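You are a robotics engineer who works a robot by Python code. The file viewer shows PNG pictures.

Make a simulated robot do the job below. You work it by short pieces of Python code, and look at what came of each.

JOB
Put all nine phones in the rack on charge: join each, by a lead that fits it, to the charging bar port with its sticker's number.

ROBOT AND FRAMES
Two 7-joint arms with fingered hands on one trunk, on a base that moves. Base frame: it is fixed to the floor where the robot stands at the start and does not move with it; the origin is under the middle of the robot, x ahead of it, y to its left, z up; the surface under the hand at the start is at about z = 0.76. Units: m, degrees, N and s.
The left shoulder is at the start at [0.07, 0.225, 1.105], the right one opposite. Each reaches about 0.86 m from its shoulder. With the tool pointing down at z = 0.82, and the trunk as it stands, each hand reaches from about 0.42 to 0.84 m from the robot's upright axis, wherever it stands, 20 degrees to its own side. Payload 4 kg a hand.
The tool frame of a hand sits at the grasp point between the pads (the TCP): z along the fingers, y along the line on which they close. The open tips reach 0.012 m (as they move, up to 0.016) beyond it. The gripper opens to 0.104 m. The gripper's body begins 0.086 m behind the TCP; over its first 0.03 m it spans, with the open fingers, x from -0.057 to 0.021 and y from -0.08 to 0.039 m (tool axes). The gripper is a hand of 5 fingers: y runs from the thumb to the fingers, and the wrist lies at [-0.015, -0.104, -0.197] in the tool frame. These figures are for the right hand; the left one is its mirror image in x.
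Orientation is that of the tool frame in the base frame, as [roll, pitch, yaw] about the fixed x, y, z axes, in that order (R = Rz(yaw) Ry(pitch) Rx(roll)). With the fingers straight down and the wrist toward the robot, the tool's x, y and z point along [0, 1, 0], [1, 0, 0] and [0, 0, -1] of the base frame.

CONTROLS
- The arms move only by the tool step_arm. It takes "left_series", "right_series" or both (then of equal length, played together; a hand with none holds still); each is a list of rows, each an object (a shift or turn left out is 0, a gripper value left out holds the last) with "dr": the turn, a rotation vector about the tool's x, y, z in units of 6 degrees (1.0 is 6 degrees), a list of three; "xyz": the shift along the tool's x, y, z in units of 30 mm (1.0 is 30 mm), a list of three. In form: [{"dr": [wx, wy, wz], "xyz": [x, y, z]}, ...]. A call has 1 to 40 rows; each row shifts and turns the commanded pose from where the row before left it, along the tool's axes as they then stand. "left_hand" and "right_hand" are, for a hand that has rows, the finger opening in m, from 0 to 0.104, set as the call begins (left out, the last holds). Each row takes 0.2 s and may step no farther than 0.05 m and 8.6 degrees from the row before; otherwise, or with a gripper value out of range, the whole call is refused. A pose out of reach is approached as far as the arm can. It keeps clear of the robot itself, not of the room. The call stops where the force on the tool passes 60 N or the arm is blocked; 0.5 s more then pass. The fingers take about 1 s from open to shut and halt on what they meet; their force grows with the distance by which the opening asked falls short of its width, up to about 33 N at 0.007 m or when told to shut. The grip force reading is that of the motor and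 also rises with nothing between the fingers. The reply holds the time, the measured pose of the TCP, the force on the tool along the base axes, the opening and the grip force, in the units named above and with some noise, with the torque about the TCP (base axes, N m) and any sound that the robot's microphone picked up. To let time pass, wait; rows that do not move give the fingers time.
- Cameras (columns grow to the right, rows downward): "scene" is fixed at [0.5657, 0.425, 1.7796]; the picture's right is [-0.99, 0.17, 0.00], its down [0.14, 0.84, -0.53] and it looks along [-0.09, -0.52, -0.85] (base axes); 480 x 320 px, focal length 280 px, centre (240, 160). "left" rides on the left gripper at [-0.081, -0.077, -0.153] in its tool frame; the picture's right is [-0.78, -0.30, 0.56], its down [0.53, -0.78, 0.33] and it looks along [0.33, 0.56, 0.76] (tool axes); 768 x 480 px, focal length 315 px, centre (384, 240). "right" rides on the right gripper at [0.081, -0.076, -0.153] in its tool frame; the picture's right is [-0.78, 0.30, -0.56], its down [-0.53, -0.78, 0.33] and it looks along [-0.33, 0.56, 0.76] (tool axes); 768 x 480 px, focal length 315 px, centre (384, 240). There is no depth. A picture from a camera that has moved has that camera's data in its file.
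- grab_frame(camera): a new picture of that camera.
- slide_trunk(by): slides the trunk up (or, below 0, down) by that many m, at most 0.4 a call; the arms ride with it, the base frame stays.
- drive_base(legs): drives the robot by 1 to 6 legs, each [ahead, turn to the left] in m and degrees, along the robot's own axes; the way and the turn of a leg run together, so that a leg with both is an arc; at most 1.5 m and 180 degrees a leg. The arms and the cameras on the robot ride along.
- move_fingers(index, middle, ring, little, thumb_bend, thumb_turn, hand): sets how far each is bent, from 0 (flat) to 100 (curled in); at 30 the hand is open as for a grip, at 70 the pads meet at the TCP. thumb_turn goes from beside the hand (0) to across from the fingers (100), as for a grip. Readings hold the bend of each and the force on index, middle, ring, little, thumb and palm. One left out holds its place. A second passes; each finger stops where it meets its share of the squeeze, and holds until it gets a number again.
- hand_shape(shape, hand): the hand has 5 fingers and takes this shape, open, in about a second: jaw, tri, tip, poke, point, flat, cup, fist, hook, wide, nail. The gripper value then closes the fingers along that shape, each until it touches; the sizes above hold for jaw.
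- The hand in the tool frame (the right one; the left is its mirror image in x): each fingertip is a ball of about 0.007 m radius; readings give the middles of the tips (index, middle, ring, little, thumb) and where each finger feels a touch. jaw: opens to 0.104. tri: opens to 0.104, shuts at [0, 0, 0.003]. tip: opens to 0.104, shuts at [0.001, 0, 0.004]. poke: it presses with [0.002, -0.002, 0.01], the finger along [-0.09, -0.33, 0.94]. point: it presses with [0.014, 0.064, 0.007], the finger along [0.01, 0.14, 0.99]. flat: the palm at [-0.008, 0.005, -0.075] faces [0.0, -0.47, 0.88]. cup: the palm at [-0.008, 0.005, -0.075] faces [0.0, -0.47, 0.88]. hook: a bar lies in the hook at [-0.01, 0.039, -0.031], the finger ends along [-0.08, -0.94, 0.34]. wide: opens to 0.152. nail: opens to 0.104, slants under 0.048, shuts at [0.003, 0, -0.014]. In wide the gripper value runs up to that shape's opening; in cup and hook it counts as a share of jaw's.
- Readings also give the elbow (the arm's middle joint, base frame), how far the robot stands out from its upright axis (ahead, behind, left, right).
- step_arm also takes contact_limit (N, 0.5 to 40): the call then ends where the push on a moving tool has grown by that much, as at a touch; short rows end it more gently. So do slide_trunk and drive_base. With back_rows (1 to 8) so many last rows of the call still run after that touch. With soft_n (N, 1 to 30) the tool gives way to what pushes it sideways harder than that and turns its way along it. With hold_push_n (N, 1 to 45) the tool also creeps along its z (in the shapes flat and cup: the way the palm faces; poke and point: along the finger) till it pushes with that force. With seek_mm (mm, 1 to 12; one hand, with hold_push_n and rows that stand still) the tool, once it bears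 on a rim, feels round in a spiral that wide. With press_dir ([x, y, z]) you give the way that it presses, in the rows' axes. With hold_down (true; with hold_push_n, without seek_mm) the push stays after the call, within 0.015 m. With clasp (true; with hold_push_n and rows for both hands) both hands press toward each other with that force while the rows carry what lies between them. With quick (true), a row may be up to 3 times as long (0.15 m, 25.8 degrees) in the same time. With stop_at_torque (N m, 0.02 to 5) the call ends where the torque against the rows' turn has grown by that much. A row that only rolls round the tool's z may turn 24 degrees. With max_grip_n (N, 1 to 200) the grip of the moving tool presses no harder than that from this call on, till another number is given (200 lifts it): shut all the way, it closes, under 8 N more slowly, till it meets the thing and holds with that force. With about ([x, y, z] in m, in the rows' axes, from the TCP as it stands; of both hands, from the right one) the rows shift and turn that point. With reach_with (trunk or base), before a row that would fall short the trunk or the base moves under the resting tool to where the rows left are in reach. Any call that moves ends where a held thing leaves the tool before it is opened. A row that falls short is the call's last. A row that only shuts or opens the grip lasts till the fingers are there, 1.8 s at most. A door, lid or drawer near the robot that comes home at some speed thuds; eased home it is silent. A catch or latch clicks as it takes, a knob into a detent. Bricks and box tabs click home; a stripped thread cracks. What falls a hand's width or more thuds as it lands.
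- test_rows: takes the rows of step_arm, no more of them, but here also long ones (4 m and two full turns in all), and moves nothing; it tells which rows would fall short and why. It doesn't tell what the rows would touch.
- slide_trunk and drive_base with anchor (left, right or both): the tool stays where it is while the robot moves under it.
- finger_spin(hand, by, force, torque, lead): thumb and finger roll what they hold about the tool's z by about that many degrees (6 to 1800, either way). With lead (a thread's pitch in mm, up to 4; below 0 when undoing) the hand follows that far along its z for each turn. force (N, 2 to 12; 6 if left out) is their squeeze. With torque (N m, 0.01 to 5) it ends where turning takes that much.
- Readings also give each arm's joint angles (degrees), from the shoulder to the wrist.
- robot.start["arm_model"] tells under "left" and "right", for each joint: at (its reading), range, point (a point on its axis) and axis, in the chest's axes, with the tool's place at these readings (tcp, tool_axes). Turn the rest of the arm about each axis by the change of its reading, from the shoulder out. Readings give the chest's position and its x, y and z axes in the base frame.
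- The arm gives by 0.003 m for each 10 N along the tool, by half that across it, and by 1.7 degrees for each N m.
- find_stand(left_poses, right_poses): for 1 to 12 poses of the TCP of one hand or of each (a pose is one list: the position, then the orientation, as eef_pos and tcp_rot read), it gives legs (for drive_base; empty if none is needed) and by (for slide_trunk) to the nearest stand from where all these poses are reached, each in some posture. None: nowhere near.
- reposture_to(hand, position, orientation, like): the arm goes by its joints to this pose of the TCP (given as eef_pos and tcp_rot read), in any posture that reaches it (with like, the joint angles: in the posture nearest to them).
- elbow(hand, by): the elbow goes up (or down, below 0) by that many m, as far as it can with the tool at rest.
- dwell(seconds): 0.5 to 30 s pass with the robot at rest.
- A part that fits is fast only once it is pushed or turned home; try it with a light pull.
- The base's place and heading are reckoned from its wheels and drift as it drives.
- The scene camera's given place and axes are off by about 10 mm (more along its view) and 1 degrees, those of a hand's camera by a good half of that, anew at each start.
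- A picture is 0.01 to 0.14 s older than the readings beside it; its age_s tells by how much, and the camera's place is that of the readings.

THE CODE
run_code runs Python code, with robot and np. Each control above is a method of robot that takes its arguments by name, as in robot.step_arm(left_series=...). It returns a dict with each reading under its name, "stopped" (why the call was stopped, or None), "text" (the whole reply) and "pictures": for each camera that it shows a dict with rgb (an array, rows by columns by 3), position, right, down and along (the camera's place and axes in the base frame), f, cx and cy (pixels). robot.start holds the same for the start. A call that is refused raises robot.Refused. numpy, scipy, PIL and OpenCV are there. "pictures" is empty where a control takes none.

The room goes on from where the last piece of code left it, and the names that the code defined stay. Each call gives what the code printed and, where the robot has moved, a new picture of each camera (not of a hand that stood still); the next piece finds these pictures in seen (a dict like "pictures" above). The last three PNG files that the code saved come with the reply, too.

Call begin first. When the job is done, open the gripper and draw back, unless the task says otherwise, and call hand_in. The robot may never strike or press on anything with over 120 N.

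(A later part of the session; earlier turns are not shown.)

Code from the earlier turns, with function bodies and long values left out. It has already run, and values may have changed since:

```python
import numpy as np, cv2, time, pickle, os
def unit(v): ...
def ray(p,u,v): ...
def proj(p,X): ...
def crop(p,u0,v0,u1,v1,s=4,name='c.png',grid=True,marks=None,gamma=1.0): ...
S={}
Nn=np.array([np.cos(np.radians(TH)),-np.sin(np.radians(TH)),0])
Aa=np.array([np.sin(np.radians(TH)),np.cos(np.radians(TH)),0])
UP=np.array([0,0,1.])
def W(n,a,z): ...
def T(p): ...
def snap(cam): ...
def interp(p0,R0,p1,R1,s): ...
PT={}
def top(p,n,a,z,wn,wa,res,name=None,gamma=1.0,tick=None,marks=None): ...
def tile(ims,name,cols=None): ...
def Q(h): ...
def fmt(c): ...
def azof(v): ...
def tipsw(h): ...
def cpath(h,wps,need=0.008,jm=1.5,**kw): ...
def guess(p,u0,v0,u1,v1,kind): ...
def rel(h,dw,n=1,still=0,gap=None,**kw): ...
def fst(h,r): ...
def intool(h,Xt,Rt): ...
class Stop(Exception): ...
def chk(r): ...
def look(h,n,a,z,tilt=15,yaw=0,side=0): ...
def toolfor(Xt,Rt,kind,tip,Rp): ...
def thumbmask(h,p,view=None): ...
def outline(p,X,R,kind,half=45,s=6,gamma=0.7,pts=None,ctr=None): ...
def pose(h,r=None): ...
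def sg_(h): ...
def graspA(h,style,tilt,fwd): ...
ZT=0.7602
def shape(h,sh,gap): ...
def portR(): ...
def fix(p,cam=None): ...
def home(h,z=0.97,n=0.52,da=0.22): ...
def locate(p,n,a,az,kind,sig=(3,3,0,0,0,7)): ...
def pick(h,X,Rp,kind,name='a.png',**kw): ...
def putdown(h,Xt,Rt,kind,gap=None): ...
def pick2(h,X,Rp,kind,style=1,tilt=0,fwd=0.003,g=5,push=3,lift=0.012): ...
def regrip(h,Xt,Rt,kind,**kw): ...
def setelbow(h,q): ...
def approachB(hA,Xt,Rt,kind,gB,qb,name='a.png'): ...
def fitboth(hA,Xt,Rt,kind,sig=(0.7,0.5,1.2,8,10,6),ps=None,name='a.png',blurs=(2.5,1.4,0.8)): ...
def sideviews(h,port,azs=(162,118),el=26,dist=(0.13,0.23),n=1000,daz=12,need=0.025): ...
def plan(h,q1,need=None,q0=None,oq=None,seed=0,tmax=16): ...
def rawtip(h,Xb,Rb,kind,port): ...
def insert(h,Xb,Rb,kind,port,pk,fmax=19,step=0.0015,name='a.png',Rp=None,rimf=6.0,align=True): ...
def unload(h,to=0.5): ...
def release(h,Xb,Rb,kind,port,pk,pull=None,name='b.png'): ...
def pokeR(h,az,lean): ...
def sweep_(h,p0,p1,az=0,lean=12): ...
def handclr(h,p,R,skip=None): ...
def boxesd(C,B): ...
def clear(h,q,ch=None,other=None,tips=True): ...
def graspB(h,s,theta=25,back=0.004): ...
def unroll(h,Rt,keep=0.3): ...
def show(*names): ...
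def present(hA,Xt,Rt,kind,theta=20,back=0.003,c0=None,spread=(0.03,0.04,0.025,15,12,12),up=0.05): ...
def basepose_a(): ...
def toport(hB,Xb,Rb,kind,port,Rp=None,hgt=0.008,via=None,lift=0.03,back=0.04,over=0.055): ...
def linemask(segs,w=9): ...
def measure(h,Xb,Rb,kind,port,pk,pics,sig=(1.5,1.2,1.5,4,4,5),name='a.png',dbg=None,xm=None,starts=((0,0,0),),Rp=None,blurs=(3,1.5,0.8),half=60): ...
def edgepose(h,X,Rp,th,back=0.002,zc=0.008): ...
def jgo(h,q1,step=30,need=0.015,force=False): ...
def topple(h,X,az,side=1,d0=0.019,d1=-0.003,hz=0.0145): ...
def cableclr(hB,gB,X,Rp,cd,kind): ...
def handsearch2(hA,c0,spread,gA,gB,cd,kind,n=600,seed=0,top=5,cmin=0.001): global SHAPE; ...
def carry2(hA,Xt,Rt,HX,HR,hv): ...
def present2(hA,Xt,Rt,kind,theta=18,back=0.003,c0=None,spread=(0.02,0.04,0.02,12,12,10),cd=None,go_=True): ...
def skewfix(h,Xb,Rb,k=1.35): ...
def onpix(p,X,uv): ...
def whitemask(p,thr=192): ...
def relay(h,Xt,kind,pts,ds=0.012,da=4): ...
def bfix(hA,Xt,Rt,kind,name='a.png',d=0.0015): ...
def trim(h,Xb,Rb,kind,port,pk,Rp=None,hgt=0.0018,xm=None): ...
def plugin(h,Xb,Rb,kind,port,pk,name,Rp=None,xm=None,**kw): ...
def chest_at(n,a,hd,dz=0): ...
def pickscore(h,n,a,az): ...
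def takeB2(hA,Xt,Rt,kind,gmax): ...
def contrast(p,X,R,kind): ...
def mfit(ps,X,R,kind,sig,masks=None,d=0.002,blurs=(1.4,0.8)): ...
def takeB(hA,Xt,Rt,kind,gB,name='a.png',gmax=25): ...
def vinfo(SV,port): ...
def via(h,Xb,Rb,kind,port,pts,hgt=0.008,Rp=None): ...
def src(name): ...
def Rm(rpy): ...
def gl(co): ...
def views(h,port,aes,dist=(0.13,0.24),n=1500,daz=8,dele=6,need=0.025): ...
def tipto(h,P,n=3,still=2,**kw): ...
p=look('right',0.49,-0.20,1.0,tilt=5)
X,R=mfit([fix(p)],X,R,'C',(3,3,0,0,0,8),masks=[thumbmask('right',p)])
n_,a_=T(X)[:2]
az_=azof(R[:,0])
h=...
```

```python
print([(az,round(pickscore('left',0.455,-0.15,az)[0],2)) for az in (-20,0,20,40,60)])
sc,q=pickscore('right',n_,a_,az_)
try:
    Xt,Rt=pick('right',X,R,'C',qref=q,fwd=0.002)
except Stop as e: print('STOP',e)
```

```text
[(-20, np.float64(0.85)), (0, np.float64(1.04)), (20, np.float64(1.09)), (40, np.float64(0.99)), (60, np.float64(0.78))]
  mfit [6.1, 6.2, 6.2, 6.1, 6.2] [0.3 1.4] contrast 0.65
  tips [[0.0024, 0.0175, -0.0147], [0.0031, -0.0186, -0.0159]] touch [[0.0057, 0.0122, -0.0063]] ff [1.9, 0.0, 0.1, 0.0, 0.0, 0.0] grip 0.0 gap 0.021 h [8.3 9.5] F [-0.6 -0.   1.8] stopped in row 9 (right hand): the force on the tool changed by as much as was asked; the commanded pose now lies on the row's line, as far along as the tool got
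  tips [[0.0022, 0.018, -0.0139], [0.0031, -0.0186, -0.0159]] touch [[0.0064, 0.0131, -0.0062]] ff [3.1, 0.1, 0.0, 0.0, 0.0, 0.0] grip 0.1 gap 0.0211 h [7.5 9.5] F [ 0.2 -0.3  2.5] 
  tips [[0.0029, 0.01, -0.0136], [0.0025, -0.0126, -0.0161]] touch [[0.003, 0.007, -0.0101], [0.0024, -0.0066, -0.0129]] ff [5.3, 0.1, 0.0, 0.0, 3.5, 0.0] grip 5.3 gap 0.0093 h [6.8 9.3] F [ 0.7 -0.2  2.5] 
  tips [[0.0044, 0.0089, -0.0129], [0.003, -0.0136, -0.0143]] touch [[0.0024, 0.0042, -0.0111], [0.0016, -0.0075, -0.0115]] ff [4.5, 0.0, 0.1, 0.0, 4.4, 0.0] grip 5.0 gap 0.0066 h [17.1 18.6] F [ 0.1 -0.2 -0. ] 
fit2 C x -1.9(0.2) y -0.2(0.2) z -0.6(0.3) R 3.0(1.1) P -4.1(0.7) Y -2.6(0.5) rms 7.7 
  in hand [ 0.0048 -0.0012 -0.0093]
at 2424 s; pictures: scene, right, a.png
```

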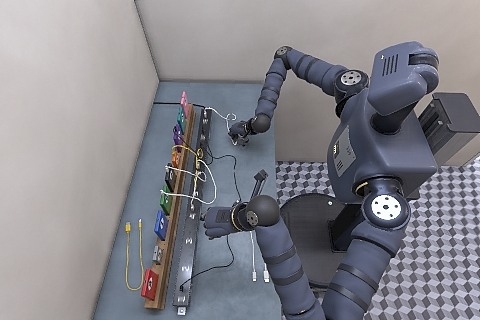

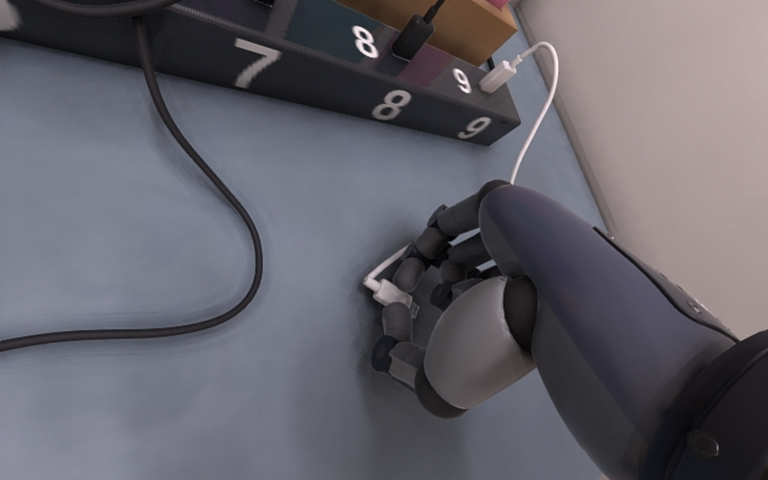

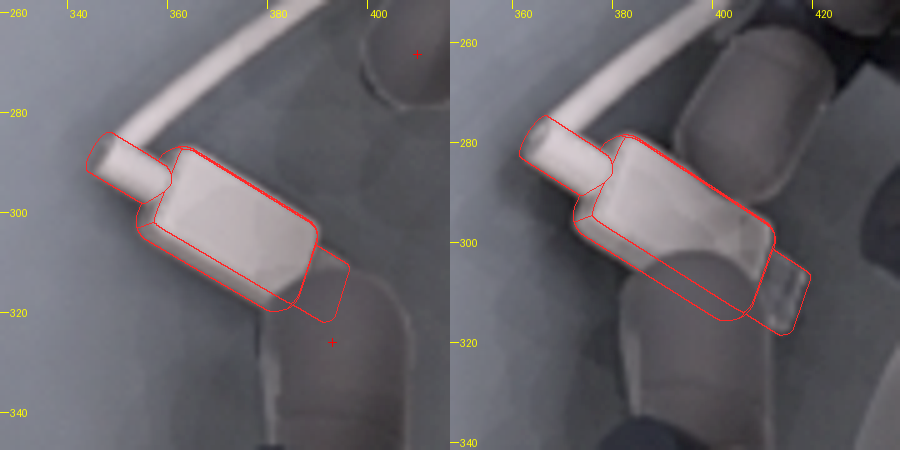

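```python
try:
    relay('right',Xt,'C',[(0.495,-0.195,0.05,-125),(0.48,-0.20,0.12,-95),(0.46,-0.20,0.13,-40),(0.44,-0.19,0.11,10),(0.44,-0.17,0.05,28),(0.455,-0.15,0.014,30)],da=5)
except Stop as e: print('STOP',e)
```

```text
relay {'table': 0.031, 'bar': 0.096, 'rack': 0.163, 'phones': 0.165, 'wall': 0.029, 'body': 0.171, 'other': 0.308, 'jm': 6.458} [ 76.  54. -97. 100. 117. -65. -86.]
  tips [[0.0037, 0.0094, -0.014], [0.003, -0.0136, -0.0143]] touch [[-0.0001, 0.0041, -0.0092], [-0.0009, -0.0079, -0.0073]] ff [3.8, 0.0, 0.1, 0.1, 4.3, 0.1] grip 5.5 gap 0.006 h [17.5 17.8] F [ 0.  -0.3  0.1]
at 2433 s; pictures: scene, right
```

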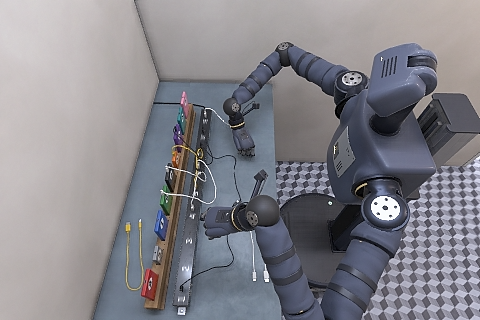

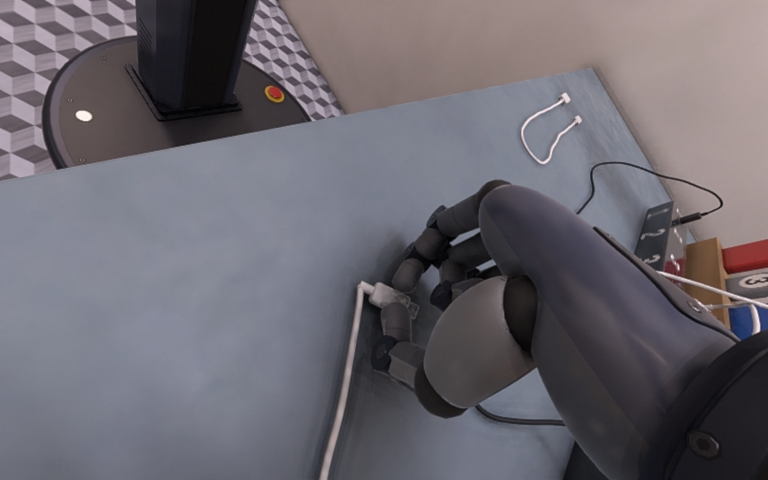

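```python
X,R=putdown('right',Xt,Rt,'C');print(T(X),azof(R[:,0]))
chk(rel('right',[0,0,0.03],3,1))
p=snap('right');outline(p,X,R,'C',60,5).save('b.png')
try:
    X,R=mfit([p],X,R,'C',(3,3,0,0,0,10),masks=[thumbmask('right',p)]);print(T(X),azof(R[:,0]))
    outline(p,X,R,'C',60,5).save('a.png')
except Stop as e: print(e)
```

```text
[ 0.4543 -0.1511  0.7633] 27.508155805488094
  mfit [6.7, 8.8, 6.7, 6.6, 10.5] [ 2.7 -2.2] contrast 0.69
[ 0.4577 -0.1518  0.7633] 49.04244677238769
at 2440 s; pictures: scene, right, b.png, a.png
```

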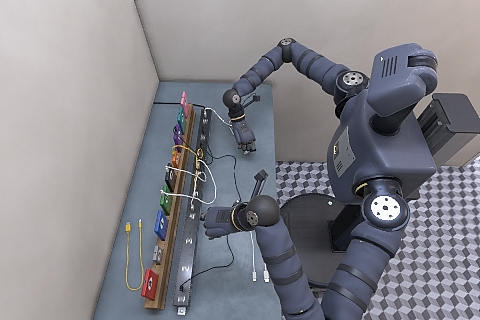

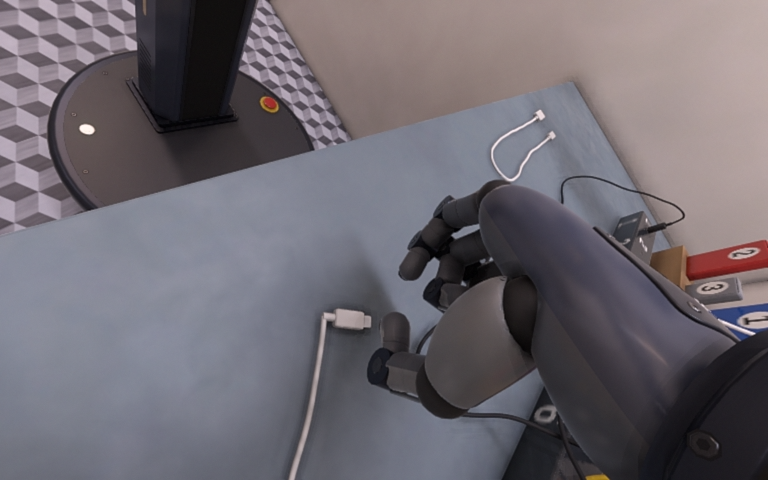

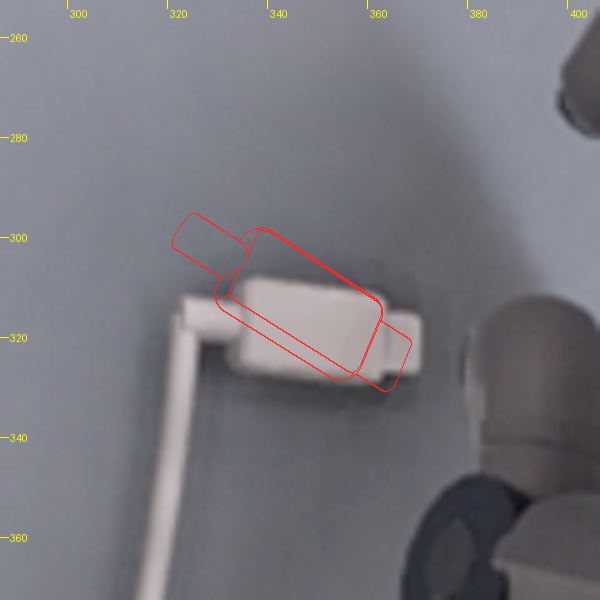

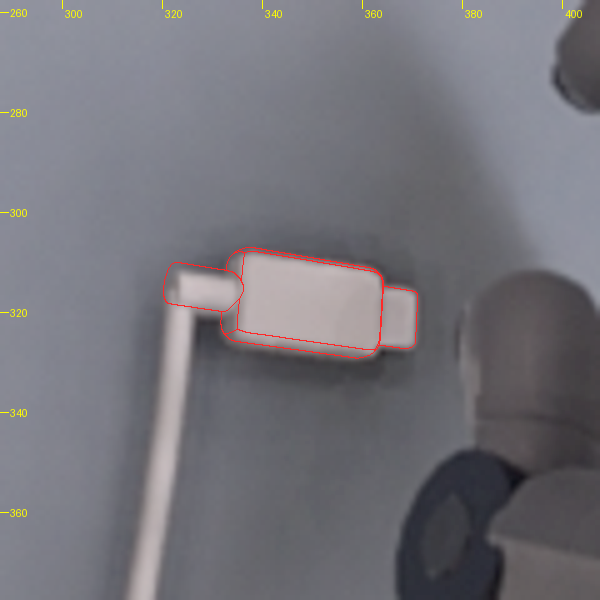

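```python
chk(rel('right',[0,0,0.06],3,1))
try:
    home('right',1.03,da=0.30);print(Q('right').round())
    sc,q=pickscore('left',T(X)[0],T(X)[1],azof(R[:,0]));print(sc,q.round())
    hA,hB,kind='left','right','C'
    Xt,Rt=pick('left',X,R,'C',qref=q,fwd=0.002)
except Stop as e: print('STOP',e)
```

```text
[  56.   61.  -22.  121.   71. -100.   32.]
0.8882322528187623 [ 47.  -3. -76.  93.  21. -78.  43.]
  mfit [5.9, 6.0, 6.3, 6.0, 5.9] [-3.   0.3] contrast 0.54
  tips [[-0.0024, 0.0174, -0.014], [-0.0029, -0.0194, -0.015]] touch [[-0.0064, 0.013, -0.007]] ff [1.3, 0.1, 0.0, 0.0, 0.0, 0.1] grip 0.0 gap 0.0211 h [7.4 8.3] F [-0.6 -0.5  0.9] stopped in row 9 (left hand): the force on the tool changed by as much as was asked; the commanded pose now lies on the row's line, as far along as the tool got
  tips [[-0.0031, 0.0182, -0.0141], [-0.0029, -0.0194, -0.015]] touch [[-0.006, 0.013, -0.0072]] ff [2.5, 0.1, 0.0, 0.1, 0.0, 0.1] grip 0.0 gap 0.0211 h [7.6 8.3] F [-0.7  0.5  2.2] 
  tips [[-0.0035, 0.011, -0.0157], [-0.0033, -0.0131, -0.0163]] touch [[-0.0039, 0.0093, -0.0103], [-0.0014, -0.0061, -0.0136]] ff [5.9, 0.0, 0.0, 0.0, 3.4, 0.0] grip 5.6 gap 0.0096 h [8.7 9.3] F [ 0.7 -0.2  2.6] 
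  tips [[-0.0024, 0.0097, -0.0143], [-0.0017, -0.0131, -0.0165]] touch [[-0.0015, 0.005, -0.0121], [-0.0019, -0.007, -0.0131]] ff [3.6, 0.1, 0.0, 0.0, 3.6, 0.0] grip 5.2 gap 0.0081 h [18.9 21. ] F [-0.2  0.4 -0.5] 
fit2 C x 1.3(0.2) y 0.5(0.2) z -0.9(0.3) R 0.6(1.6) P -1.1(0.7) Y 0.7(0.5) rms 7.8 
  in hand [-0.004  -0.0013 -0.0092]
at 2473 s; pictures: scene, right, left, a.png
```

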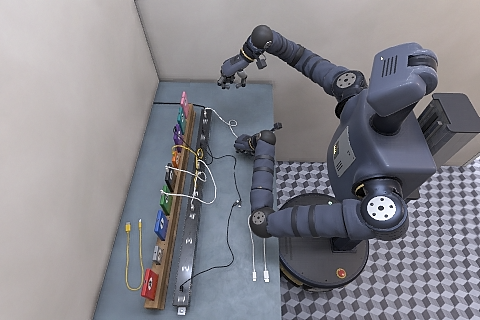

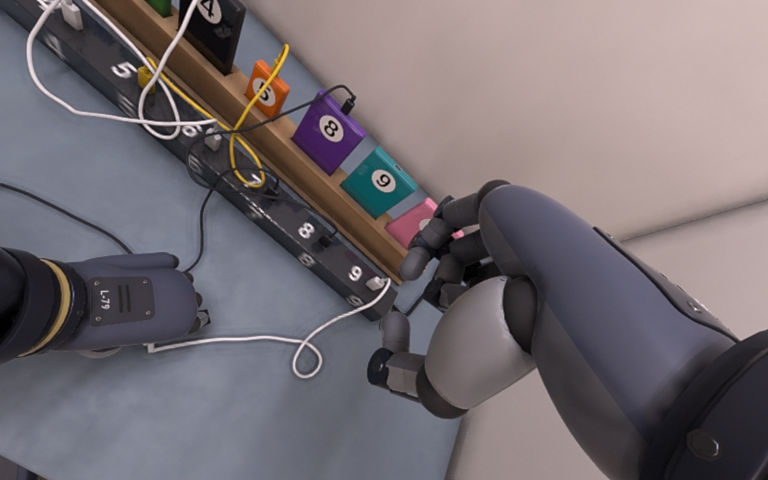

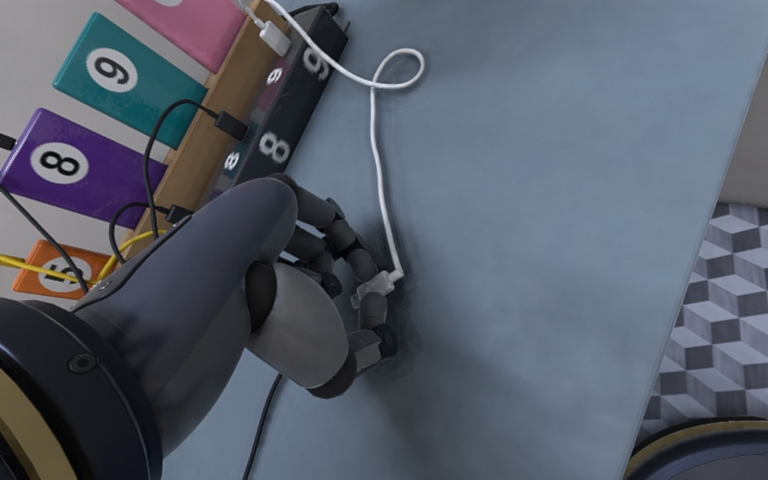

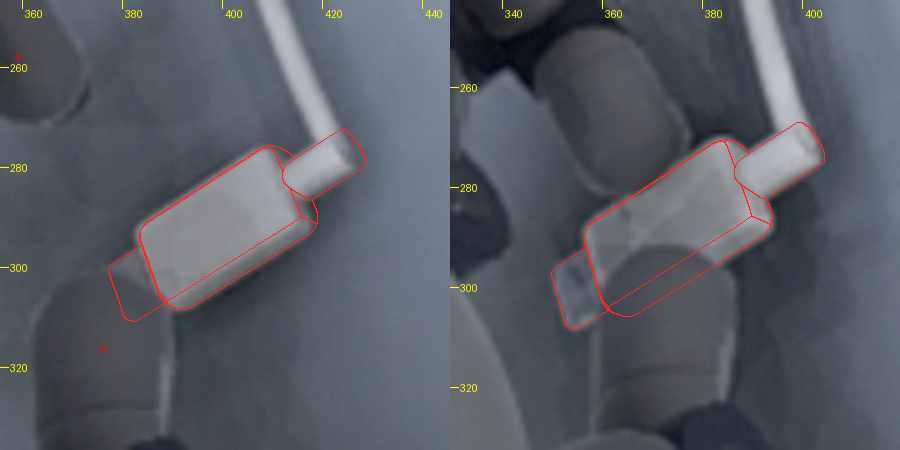

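```python
gA=graspA(hA,1,0,0.003);gB=graspB(hB,1,16,0.003)
for cd in (unit(-UP-0.5*Aa+0.2*Nn),unit(-UP-1.0*Aa+0.2*Nn)):
    o=handsearch2(hA,[0.52,-0.13,0.925,42,8,-64],np.array((0.02,0.04,0.02,12,12,10)),gA,gB,cd,'C',n=200,top=3)
```

```text
200
  1.08 cc 0.0038 [  0.508  -0.161   0.928  46.686  12.127 -55.023] [ 25.   2. -59. 109. -22. -36.  52.] [  10.   48.   -2.  102.  136.  -75. -119.] [ 0.48 -0.87  0.13]
  1.10 cc 0.0038 [  0.52   -0.096   0.927  52.159  15.918 -54.634] [ 21.   8. -53. 116. -21. -38.  54.] [  23.   47.  -18.  101.  133.  -71. -115.] [ 0.48 -0.86  0.15]
  1.10 cc 0.0040 [  0.532  -0.114   0.909  52.068  13.142 -54.023] [ 22.   6. -54. 111. -23. -35.  53.] [  21.   43.  -15.   95.  133.  -76. -120.] [ 0.49 -0.87  0.11]
186
  1.10 cc 0.0033 [  0.52   -0.096   0.927  52.159  15.918 -54.634] [ 21.   8. -53. 116. -21. -38.  54.] [  23.   47.  -18.  101.  133.  -71. -115.] [ 0.4  -0.9  -0.15]
  1.10 cc 0.0030 [  0.532  -0.114   0.909  52.068  13.142 -54.023] [ 22.   6. -54. 111. -23. -35.  53.] [  21.   43.  -15.   95.  133.  -76. -120.] [ 0.39 -0.9  -0.2 ]
  1.08 cc 0.0023 [  0.508  -0.161   0.928  46.686  12.127 -55.023] [ 25.   2. -59. 109. -22. -36.  52.] [  10.   48.   -2.  102.  136.  -75. -119.] [ 0.36 -0.92 -0.16]
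at 2473 s; pictures: none, as the robot has not moved
```

```python
try:
    Xt,Rt,gB=present2(hA,Xt,Rt,kind,theta=16,c0=[0.515,-0.135,0.925,48,12,-56],spread=(0.012,0.02,0.012,8,8,6),cd=unit(-UP-0.6*Aa+0.2*Nn))
    Xt,Rt=fitboth(hA,Xt,Rt,kind,sig=(0.7,0.5,0.8,5,5,4),blurs=(1.4,0.8))[:2]
except Stop as e: print('STOP',e)
```

```text
200
  1.10 cc 0.0048 [  0.518  -0.13    0.936  50.909   9.752 -56.756] [ 24.   4. -58. 112. -27. -38.  53.] [  17.   45.   -8.  100.  135.  -77. -120.] [ 0.51 -0.86  0.  ]
  carry {'table': 0.035, 'bar': 0.124, 'rack': 0.191, 'phones': 0.199, 'wall': 0.294, 'body': 0.107, 'other': 0.127, 'jm': 22.711}
  tips [[-0.0043, 0.0101, -0.0147], [-0.0023, -0.0129, -0.0146]] touch [[-0.0019, 0.0049, -0.0113], [-0.002, -0.0065, -0.0123]] ff [3.8, 0.0, 0.1, 0.1, 3.8, 0.0] grip 5.0 gap 0.0079 h [185.7 166.5] F [-0.1 -0.5  0.3] 
fit2 C x 0.1(0.1) y -0.1(0.1) z -0.8(0.2) R 5.4(0.7) P 1.3(0.3) Y -3.4(0.3) rms 8.9 
  in A [-0.0039 -0.0012 -0.0084] [ 6.3  0.5 -2.4]
fit2 C x -0.3(0.1) y -0.1(0.1) z -1.0(0.1) R 1.4(0.7) P -9.7(0.3) Y 2.9(0.2) rms 9.3
at 2494 s; pictures: scene, right, left, a.png
```

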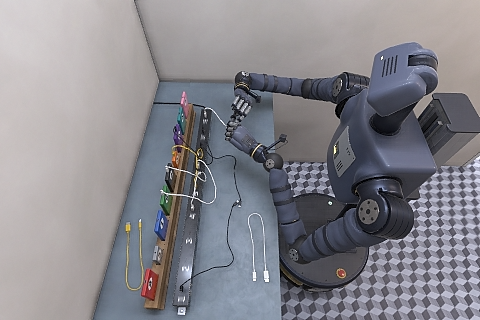

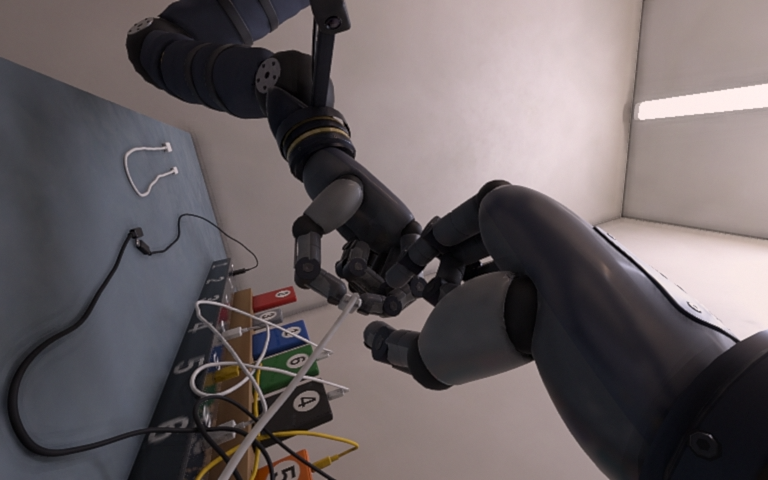

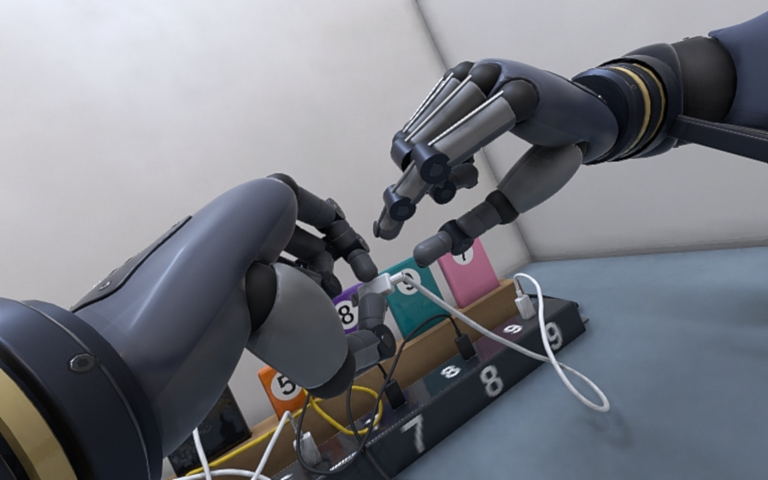

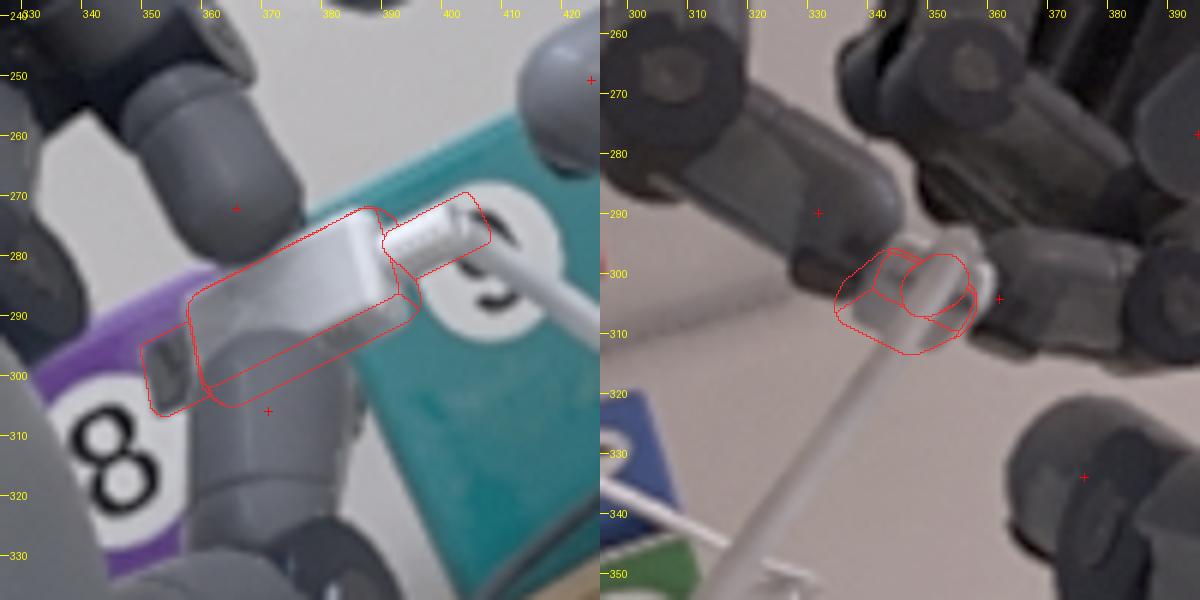

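```python
print(src('fitboth')[1]);print(src('bfix')[1]);print(src('preB')[1]);print(src('linemask')[1])
pL,pR=fix(snap('left')),fix(snap('right'))
Xt0=np.array([-0.0039,-0.0012,-0.0084]);Rt0=gA[1]@Rm([4,0.5,-1.5])
X,R=intool(hA,Xt0,Rt0)
tile([outline(pL,X,R,'C',30,10),outline(pR,X,R,'C',30,10)],'a.png')
# cable direction: plane of each view
def plane(p,u0,u1):
    o,r0=ray(p,*u0);_,r1=ray(p,*u1);return unit(np.cross(r0,r1))
cd=unit(np.cross(plane(pL,(404,277),(450,311)),plane(pR,(353,300),(300,372))));cd*=-np.sign(cd[2]);print(T(cd),cableclr(hB,gB,X,R,cd,'C'))
```

```text
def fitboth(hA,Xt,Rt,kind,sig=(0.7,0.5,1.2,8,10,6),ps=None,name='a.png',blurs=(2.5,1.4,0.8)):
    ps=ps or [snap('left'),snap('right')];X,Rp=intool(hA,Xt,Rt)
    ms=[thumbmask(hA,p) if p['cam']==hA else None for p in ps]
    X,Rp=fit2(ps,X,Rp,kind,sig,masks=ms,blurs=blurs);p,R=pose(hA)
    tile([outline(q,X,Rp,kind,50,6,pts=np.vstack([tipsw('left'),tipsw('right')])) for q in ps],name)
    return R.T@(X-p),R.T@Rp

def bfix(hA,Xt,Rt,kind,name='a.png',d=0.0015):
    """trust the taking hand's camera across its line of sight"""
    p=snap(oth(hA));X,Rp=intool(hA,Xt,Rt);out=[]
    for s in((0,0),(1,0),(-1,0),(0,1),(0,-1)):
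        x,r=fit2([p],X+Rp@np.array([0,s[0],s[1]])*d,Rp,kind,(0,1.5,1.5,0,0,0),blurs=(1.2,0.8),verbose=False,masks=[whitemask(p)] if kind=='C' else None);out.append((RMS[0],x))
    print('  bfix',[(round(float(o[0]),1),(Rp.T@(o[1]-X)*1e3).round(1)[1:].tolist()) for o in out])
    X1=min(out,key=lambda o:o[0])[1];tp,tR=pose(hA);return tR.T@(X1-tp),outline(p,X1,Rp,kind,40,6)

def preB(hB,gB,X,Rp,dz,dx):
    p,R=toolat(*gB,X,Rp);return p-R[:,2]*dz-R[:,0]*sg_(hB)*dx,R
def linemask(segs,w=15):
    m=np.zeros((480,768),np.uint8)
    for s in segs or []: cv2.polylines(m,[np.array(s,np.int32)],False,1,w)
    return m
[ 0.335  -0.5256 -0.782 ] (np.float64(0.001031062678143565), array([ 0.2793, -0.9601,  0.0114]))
at 2494 s; pictures: a.png
```

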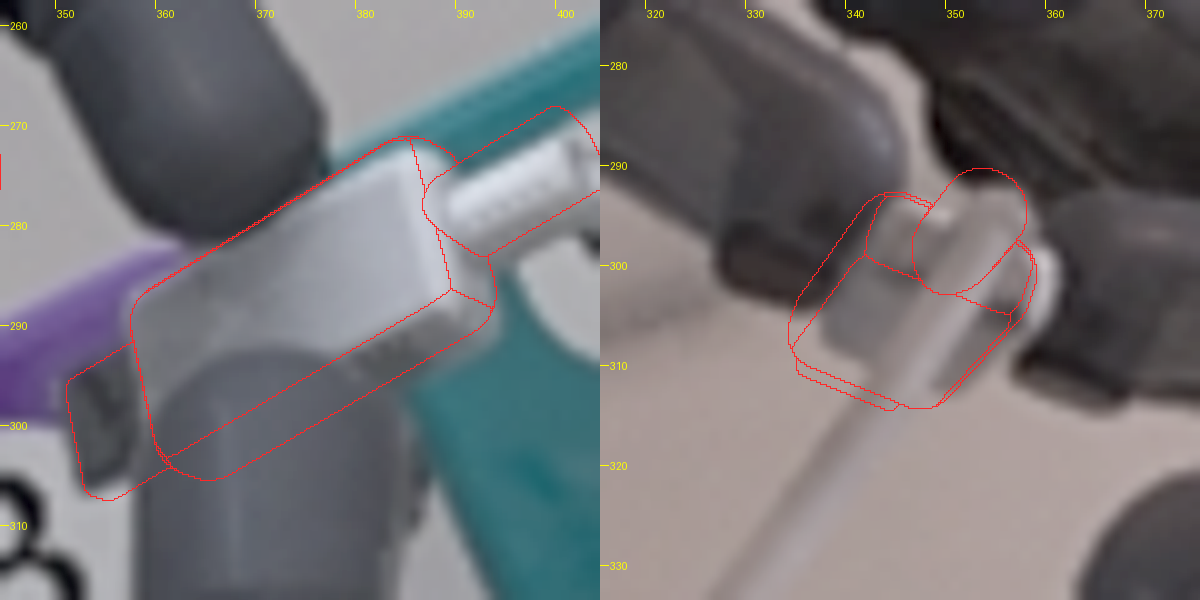

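```python
def pixshift(p,X,du,dv):
    u=proj(p,X);o,r=ray(p,u[0]+du,u[1]+dv);return o+r*((X-o)@r)
X1=pixshift(pR,X,1.8,0.0);print((R.T@(X1-X)*1e3).round(1))
tp,tR=pose(hA);Xt,Rt=tR.T@(X1-tp),Rt0
try:
    Xb,Rb=takeB(hA,Xt,Rt,kind,gB,gmax=16)
    home(hA,1.02,da=0.2)
    Xb,Rb=skewfix(hB,Xb,Rb);print(Xb);fst(hB,S)
except Stop as e: print('STOP',e)
```

```text
[-0.3 -1.1  0.4]
  tips [[0.0013, 0.007, 0.0035], [-0.0036, -0.0081, 0.0017]] touch [[0.0001, 0.003, 0.003], [-0.0005, -0.0033, 0.002]] ff [13.3, 0.0, 0.1, 0.1, 13.4, 0.1] grip 15.9 gap 0.006 h [178.6 173.6] F [ 0.  -0.1 -0.3] 
  skew -18.0
[-0.0004 -0.0002  0.0069]
  tips [[0.0013, 0.007, 0.0035], [-0.0036, -0.0081, 0.0017]] touch [[-0.0002, 0.0035, 0.0025], [-0.001, -0.0034, 0.0016]] ff [13.4, 0.0, 0.0, 0.0, 13.3, 0.0] grip 15.6 gap 0.0059 h [178.5 173.5] F [ 0.2 -0.1 -0.1]
at 2511 s; pictures: scene, right, left, a.png
```

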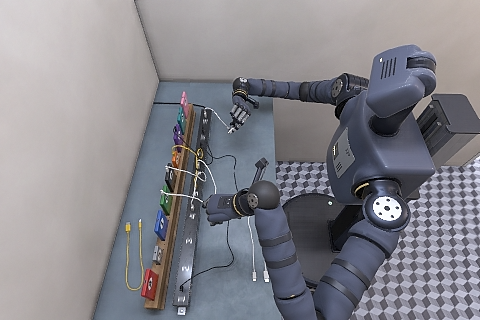

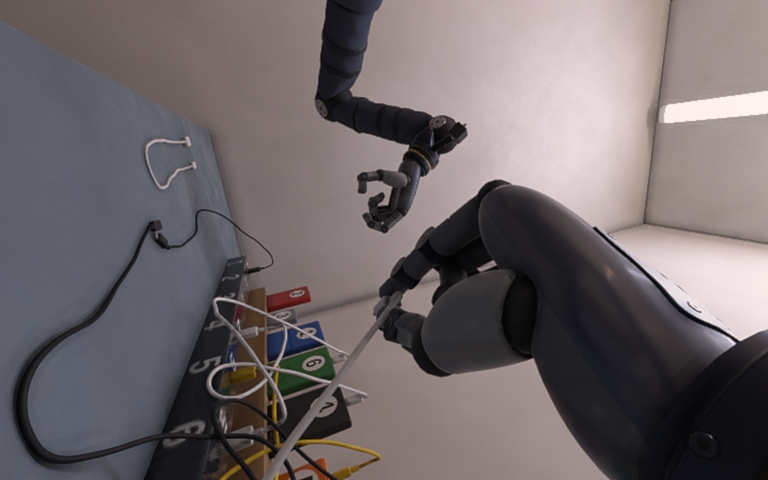

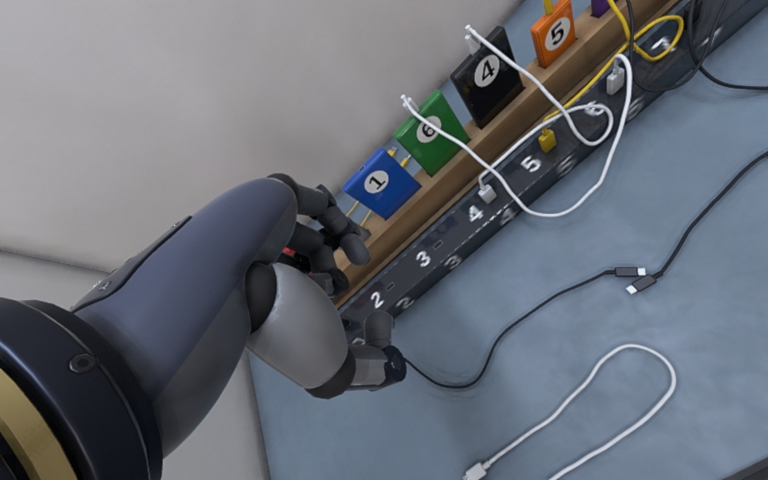

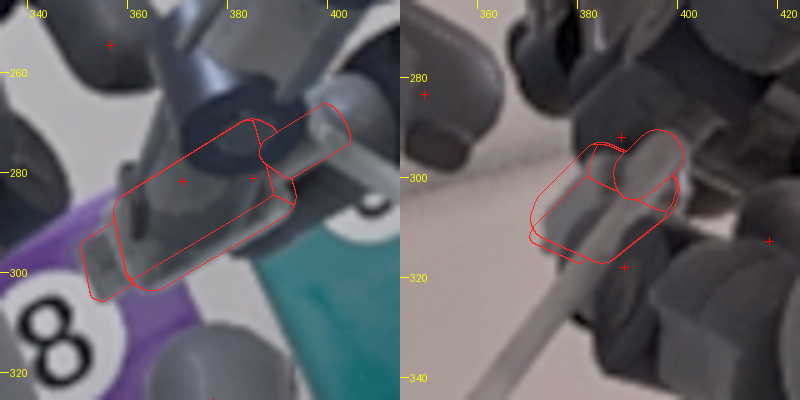

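```python
print(src('skewfix')[1])
try:
    X,R=intool(hB,Xb,Rb)
    pi,Ri=toolfor(Xb,Rb,kind,W(0.53,-0.17,0.90),portR());p0,R0=pose(hB)
    r=chk(cpath(hB,[(p0+[0,0,0.01],interp(p0,R0,pi,Ri,0.3)[1]),(pi,Ri)],ds=0.015,da=5,still=2));fst(hB,r)
    P=W(0.53,-0.17,0.90)
    SV=views(hB,P,[(100,8),(150,8)],dele=10,daz=12)
    Xw,Rw=intool(hB,Xb,Rb);qs=[fix(p) for p in SV]
    tile([outline(q,Xw,Rw,kind,45,8) for q in qs],'a.png')
except Stop as e: print('STOP',e)
```

```text
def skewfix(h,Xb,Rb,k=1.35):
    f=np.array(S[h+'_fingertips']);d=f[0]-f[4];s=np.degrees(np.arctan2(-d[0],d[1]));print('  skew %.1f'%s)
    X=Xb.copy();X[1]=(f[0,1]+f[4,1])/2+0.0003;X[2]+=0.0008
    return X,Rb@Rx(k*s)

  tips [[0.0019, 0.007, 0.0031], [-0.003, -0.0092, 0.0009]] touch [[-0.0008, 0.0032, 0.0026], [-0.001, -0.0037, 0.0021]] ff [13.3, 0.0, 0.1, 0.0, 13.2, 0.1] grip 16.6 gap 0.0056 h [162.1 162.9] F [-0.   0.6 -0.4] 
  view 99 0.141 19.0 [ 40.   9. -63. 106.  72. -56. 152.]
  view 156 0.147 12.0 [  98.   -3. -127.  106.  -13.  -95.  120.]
at 2535 s; pictures: scene, right, left, a.png
```

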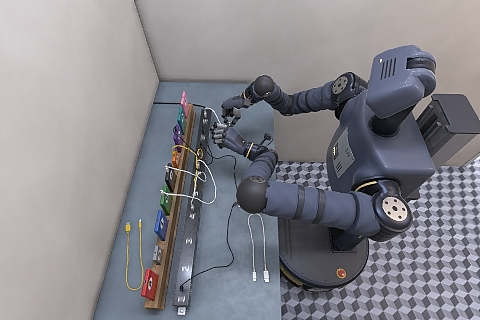

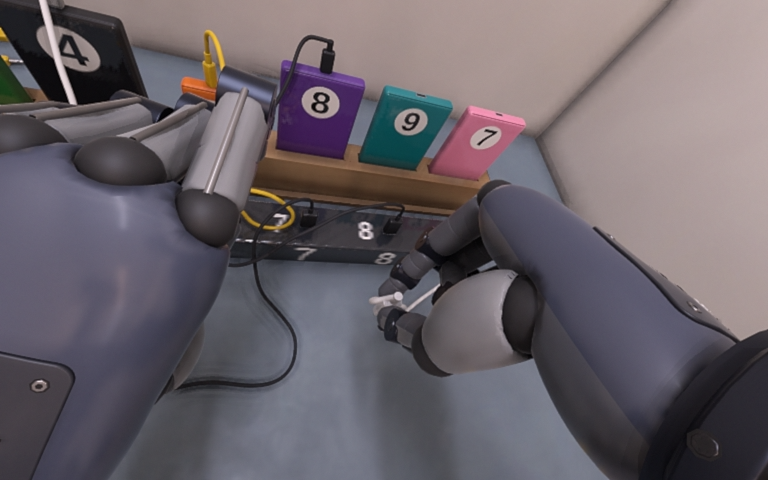

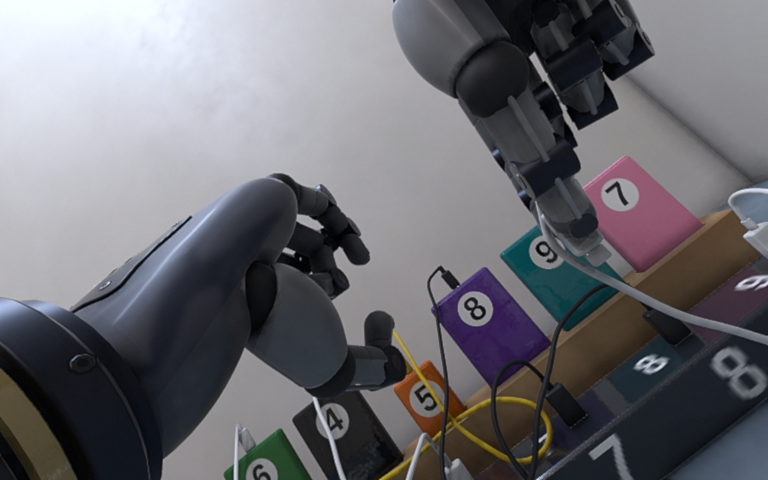

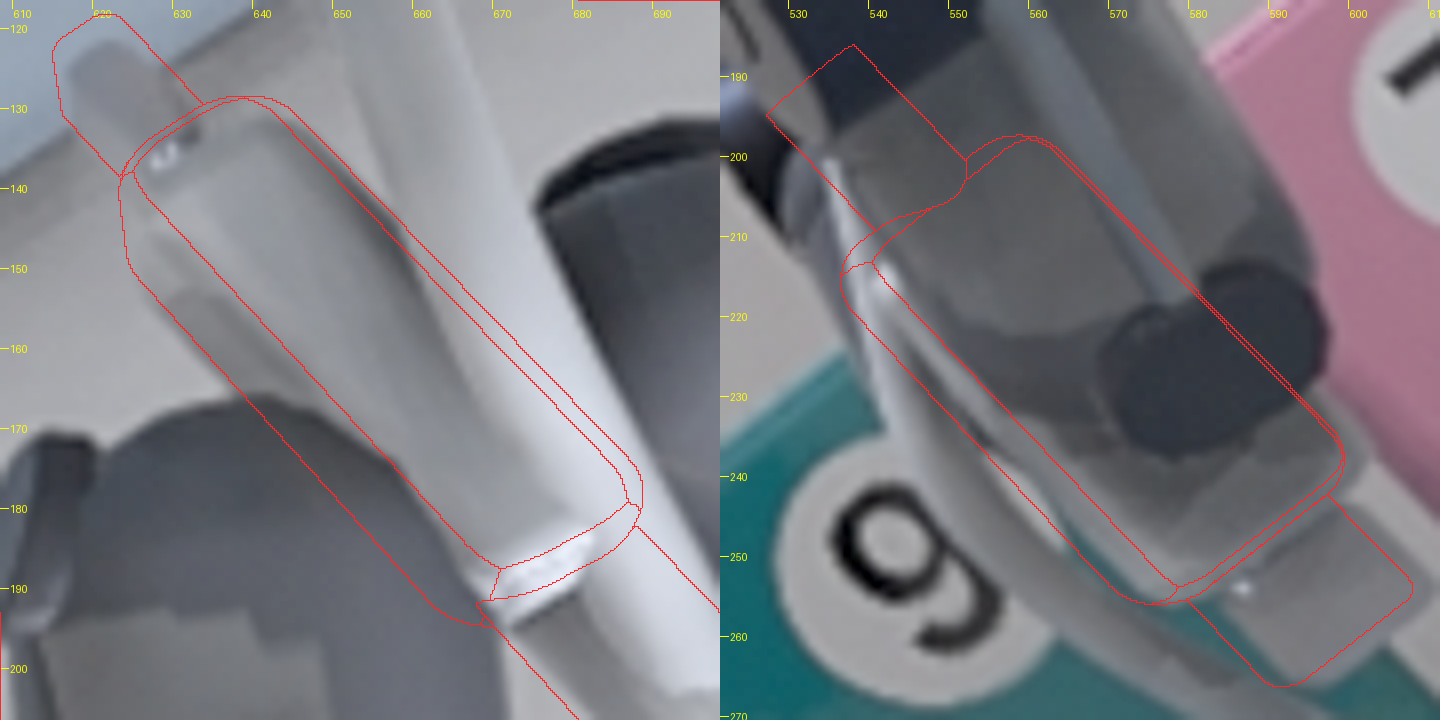

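```python
port,pk=PT['p9'][0],PT['p9'][1];print(T(port),pk)
try:
    home(hA,1.04,da=0.16)
    toport(hB,Xb,Rb,kind,port,hgt=0.006,lift=0.06,back=0.07,over=0.06);print(Q(hB).round(),fmt(clear(hB,Q(hB))))
    SV=views(hB,port,[(120,28),(168,26)])
    Xb2,Rb2=measure(hB,Xb,Rb,kind,port,pk,SV,sig=(1.2,1.2,1.2,8,4,5),blurs=(2,0.8),starts=((0,0,0),(0,0,0,-10),(0,0,0,10)),half=45)
except Stop as e: print('STOP',e)
```

```text
[ 0.7388 -0.2286  0.9184] C
  tips [[0.0018, 0.006, 0.0028], [-0.004, -0.0079, 0.0013]] touch [[0.0005, 0.0032, 0.0023], [-0.0017, -0.0025, 0.0024]] ff [13.2, 0.0, 0.0, 0.0, 13.1, 0.0] grip 16.5 gap 0.0056 h [186.  185.9] F [-0.1 -0.3 -0.7] 
[ 62.  36. -38.  82.  39. -84.  54.] {'table': 0.175, 'bar': 0.143, 'rack': 0.109, 'phones': 0.022, 'wall': 0.152, 'body': 0.272, 'soft': 0.039}
  view 114 0.225 32.0 [ 64.  -2. -58.  75.  79. -69. 153.]
  view 161 0.26 28.0 [ 102.   -3. -109.   86.   24.  -79.   95.]
  rim score 0.97 [-0.8 -0.8  0.6]
  rim score 0.33 [ 0.7  1.9 -0. ]
fit2 C x -0.6(0.0) y 1.1(0.1) z -1.8(0.1) R -7.9(0.6) P 5.2(0.2) Y 0.7(0.2) rms 11.4 
fit2 C x -0.2(0.0) y 0.8(0.1) z -0.9(0.0) R -4.8(0.6) P 4.5(0.2) Y 0.9(0.3) rms 11.3 
fit2 C x -0.3(0.1) y 0.4(0.1) z -1.3(0.1) R -21.1(0.6) P 3.9(0.2) Y 0.2(0.2) rms 11.2 
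  tip-port mm [-2.27  0.84  5.9 ] turn n,a,z deg [ 0.4  3.8 11. ] Xb [-0.0003 -0.0016  0.0067]
at 2567 s; pictures: scene, right, left, a.png
```

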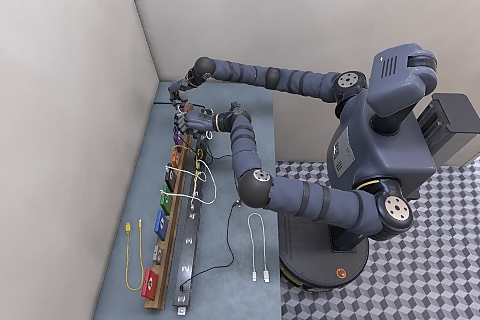

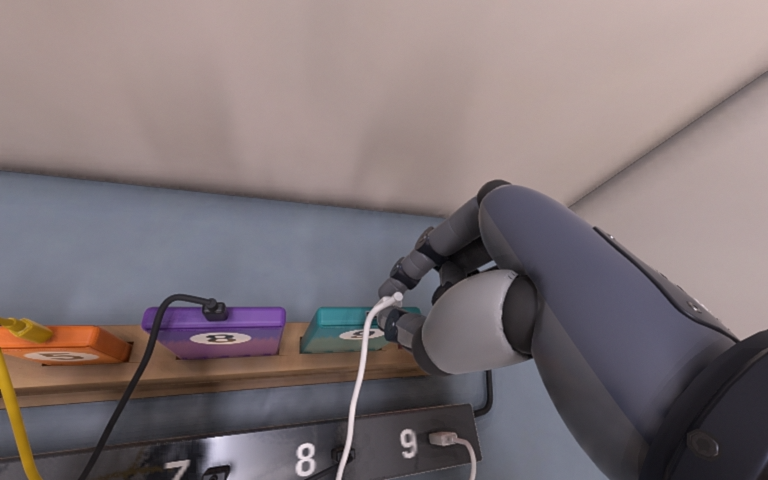

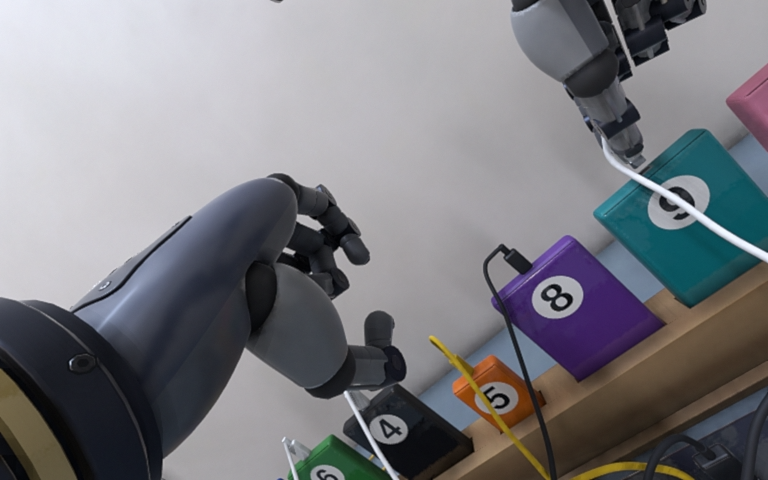

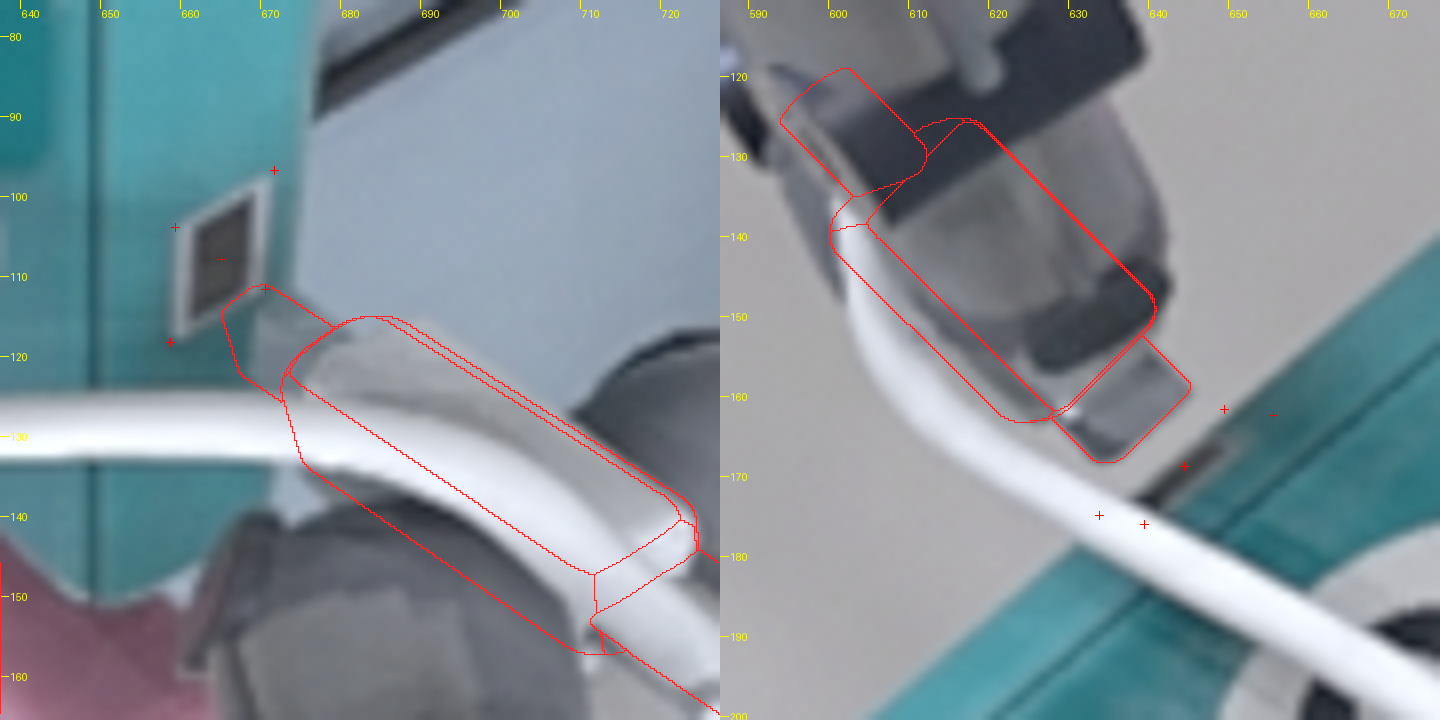

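```python
xm=[[[(630,129),(675,129),(695,132),(707,139),(720,153),(735,168)]],[[(601,135),(604,150),(612,162),(630,171),(680,198)]]]
_lm=linemask
def linemask(segs,w=11): return _lm(segs,w)
Xb2,Rb2=measure(hB,Xb,Rb,kind,port,pk,SV,sig=(1.2,1.2,1.2,8,4,5),blurs=(2,0.8),starts=((0,0,0),(0,0,0,-10),(0,0,0,10),(-1,0,0)),half=45,xm=xm,xr=[None,(644.0,171.0)],auto=False)
```

```text
rim score 0.97 [-0.8 -0.8  0.6]
  rim score 1.00 [0.8 0.9 0.8]
fit2 C x 0.0(0.1) y -0.8(0.1) z -0.4(0.1) R -12.4(0.6) P 1.2(0.2) Y -1.5(0.3) rms 8.5 
fit2 C x 0.1(0.1) y -0.8(0.1) z -0.5(0.1) R -1.7(0.6) P 1.4(0.2) Y -1.2(0.3) rms 8.5 
fit2 C x 0.1(0.1) y -0.9(0.1) z -0.3(0.1) R -20.0(0.7) P 1.1(0.2) Y -1.3(0.4) rms 8.5 
fit2 C x 1.1(0.1) y -0.8(0.1) z -0.3(0.1) R -13.5(0.6) P 1.4(0.2) Y -1.3(0.3) rms 8.6 
  tip-port mm [-0.55 -1.11  5.49] turn n,a,z deg [-1.4  1.2 11.6] Xb [-0.0013 -0.0002  0.0068]
at 2567 s; pictures: a.png
```

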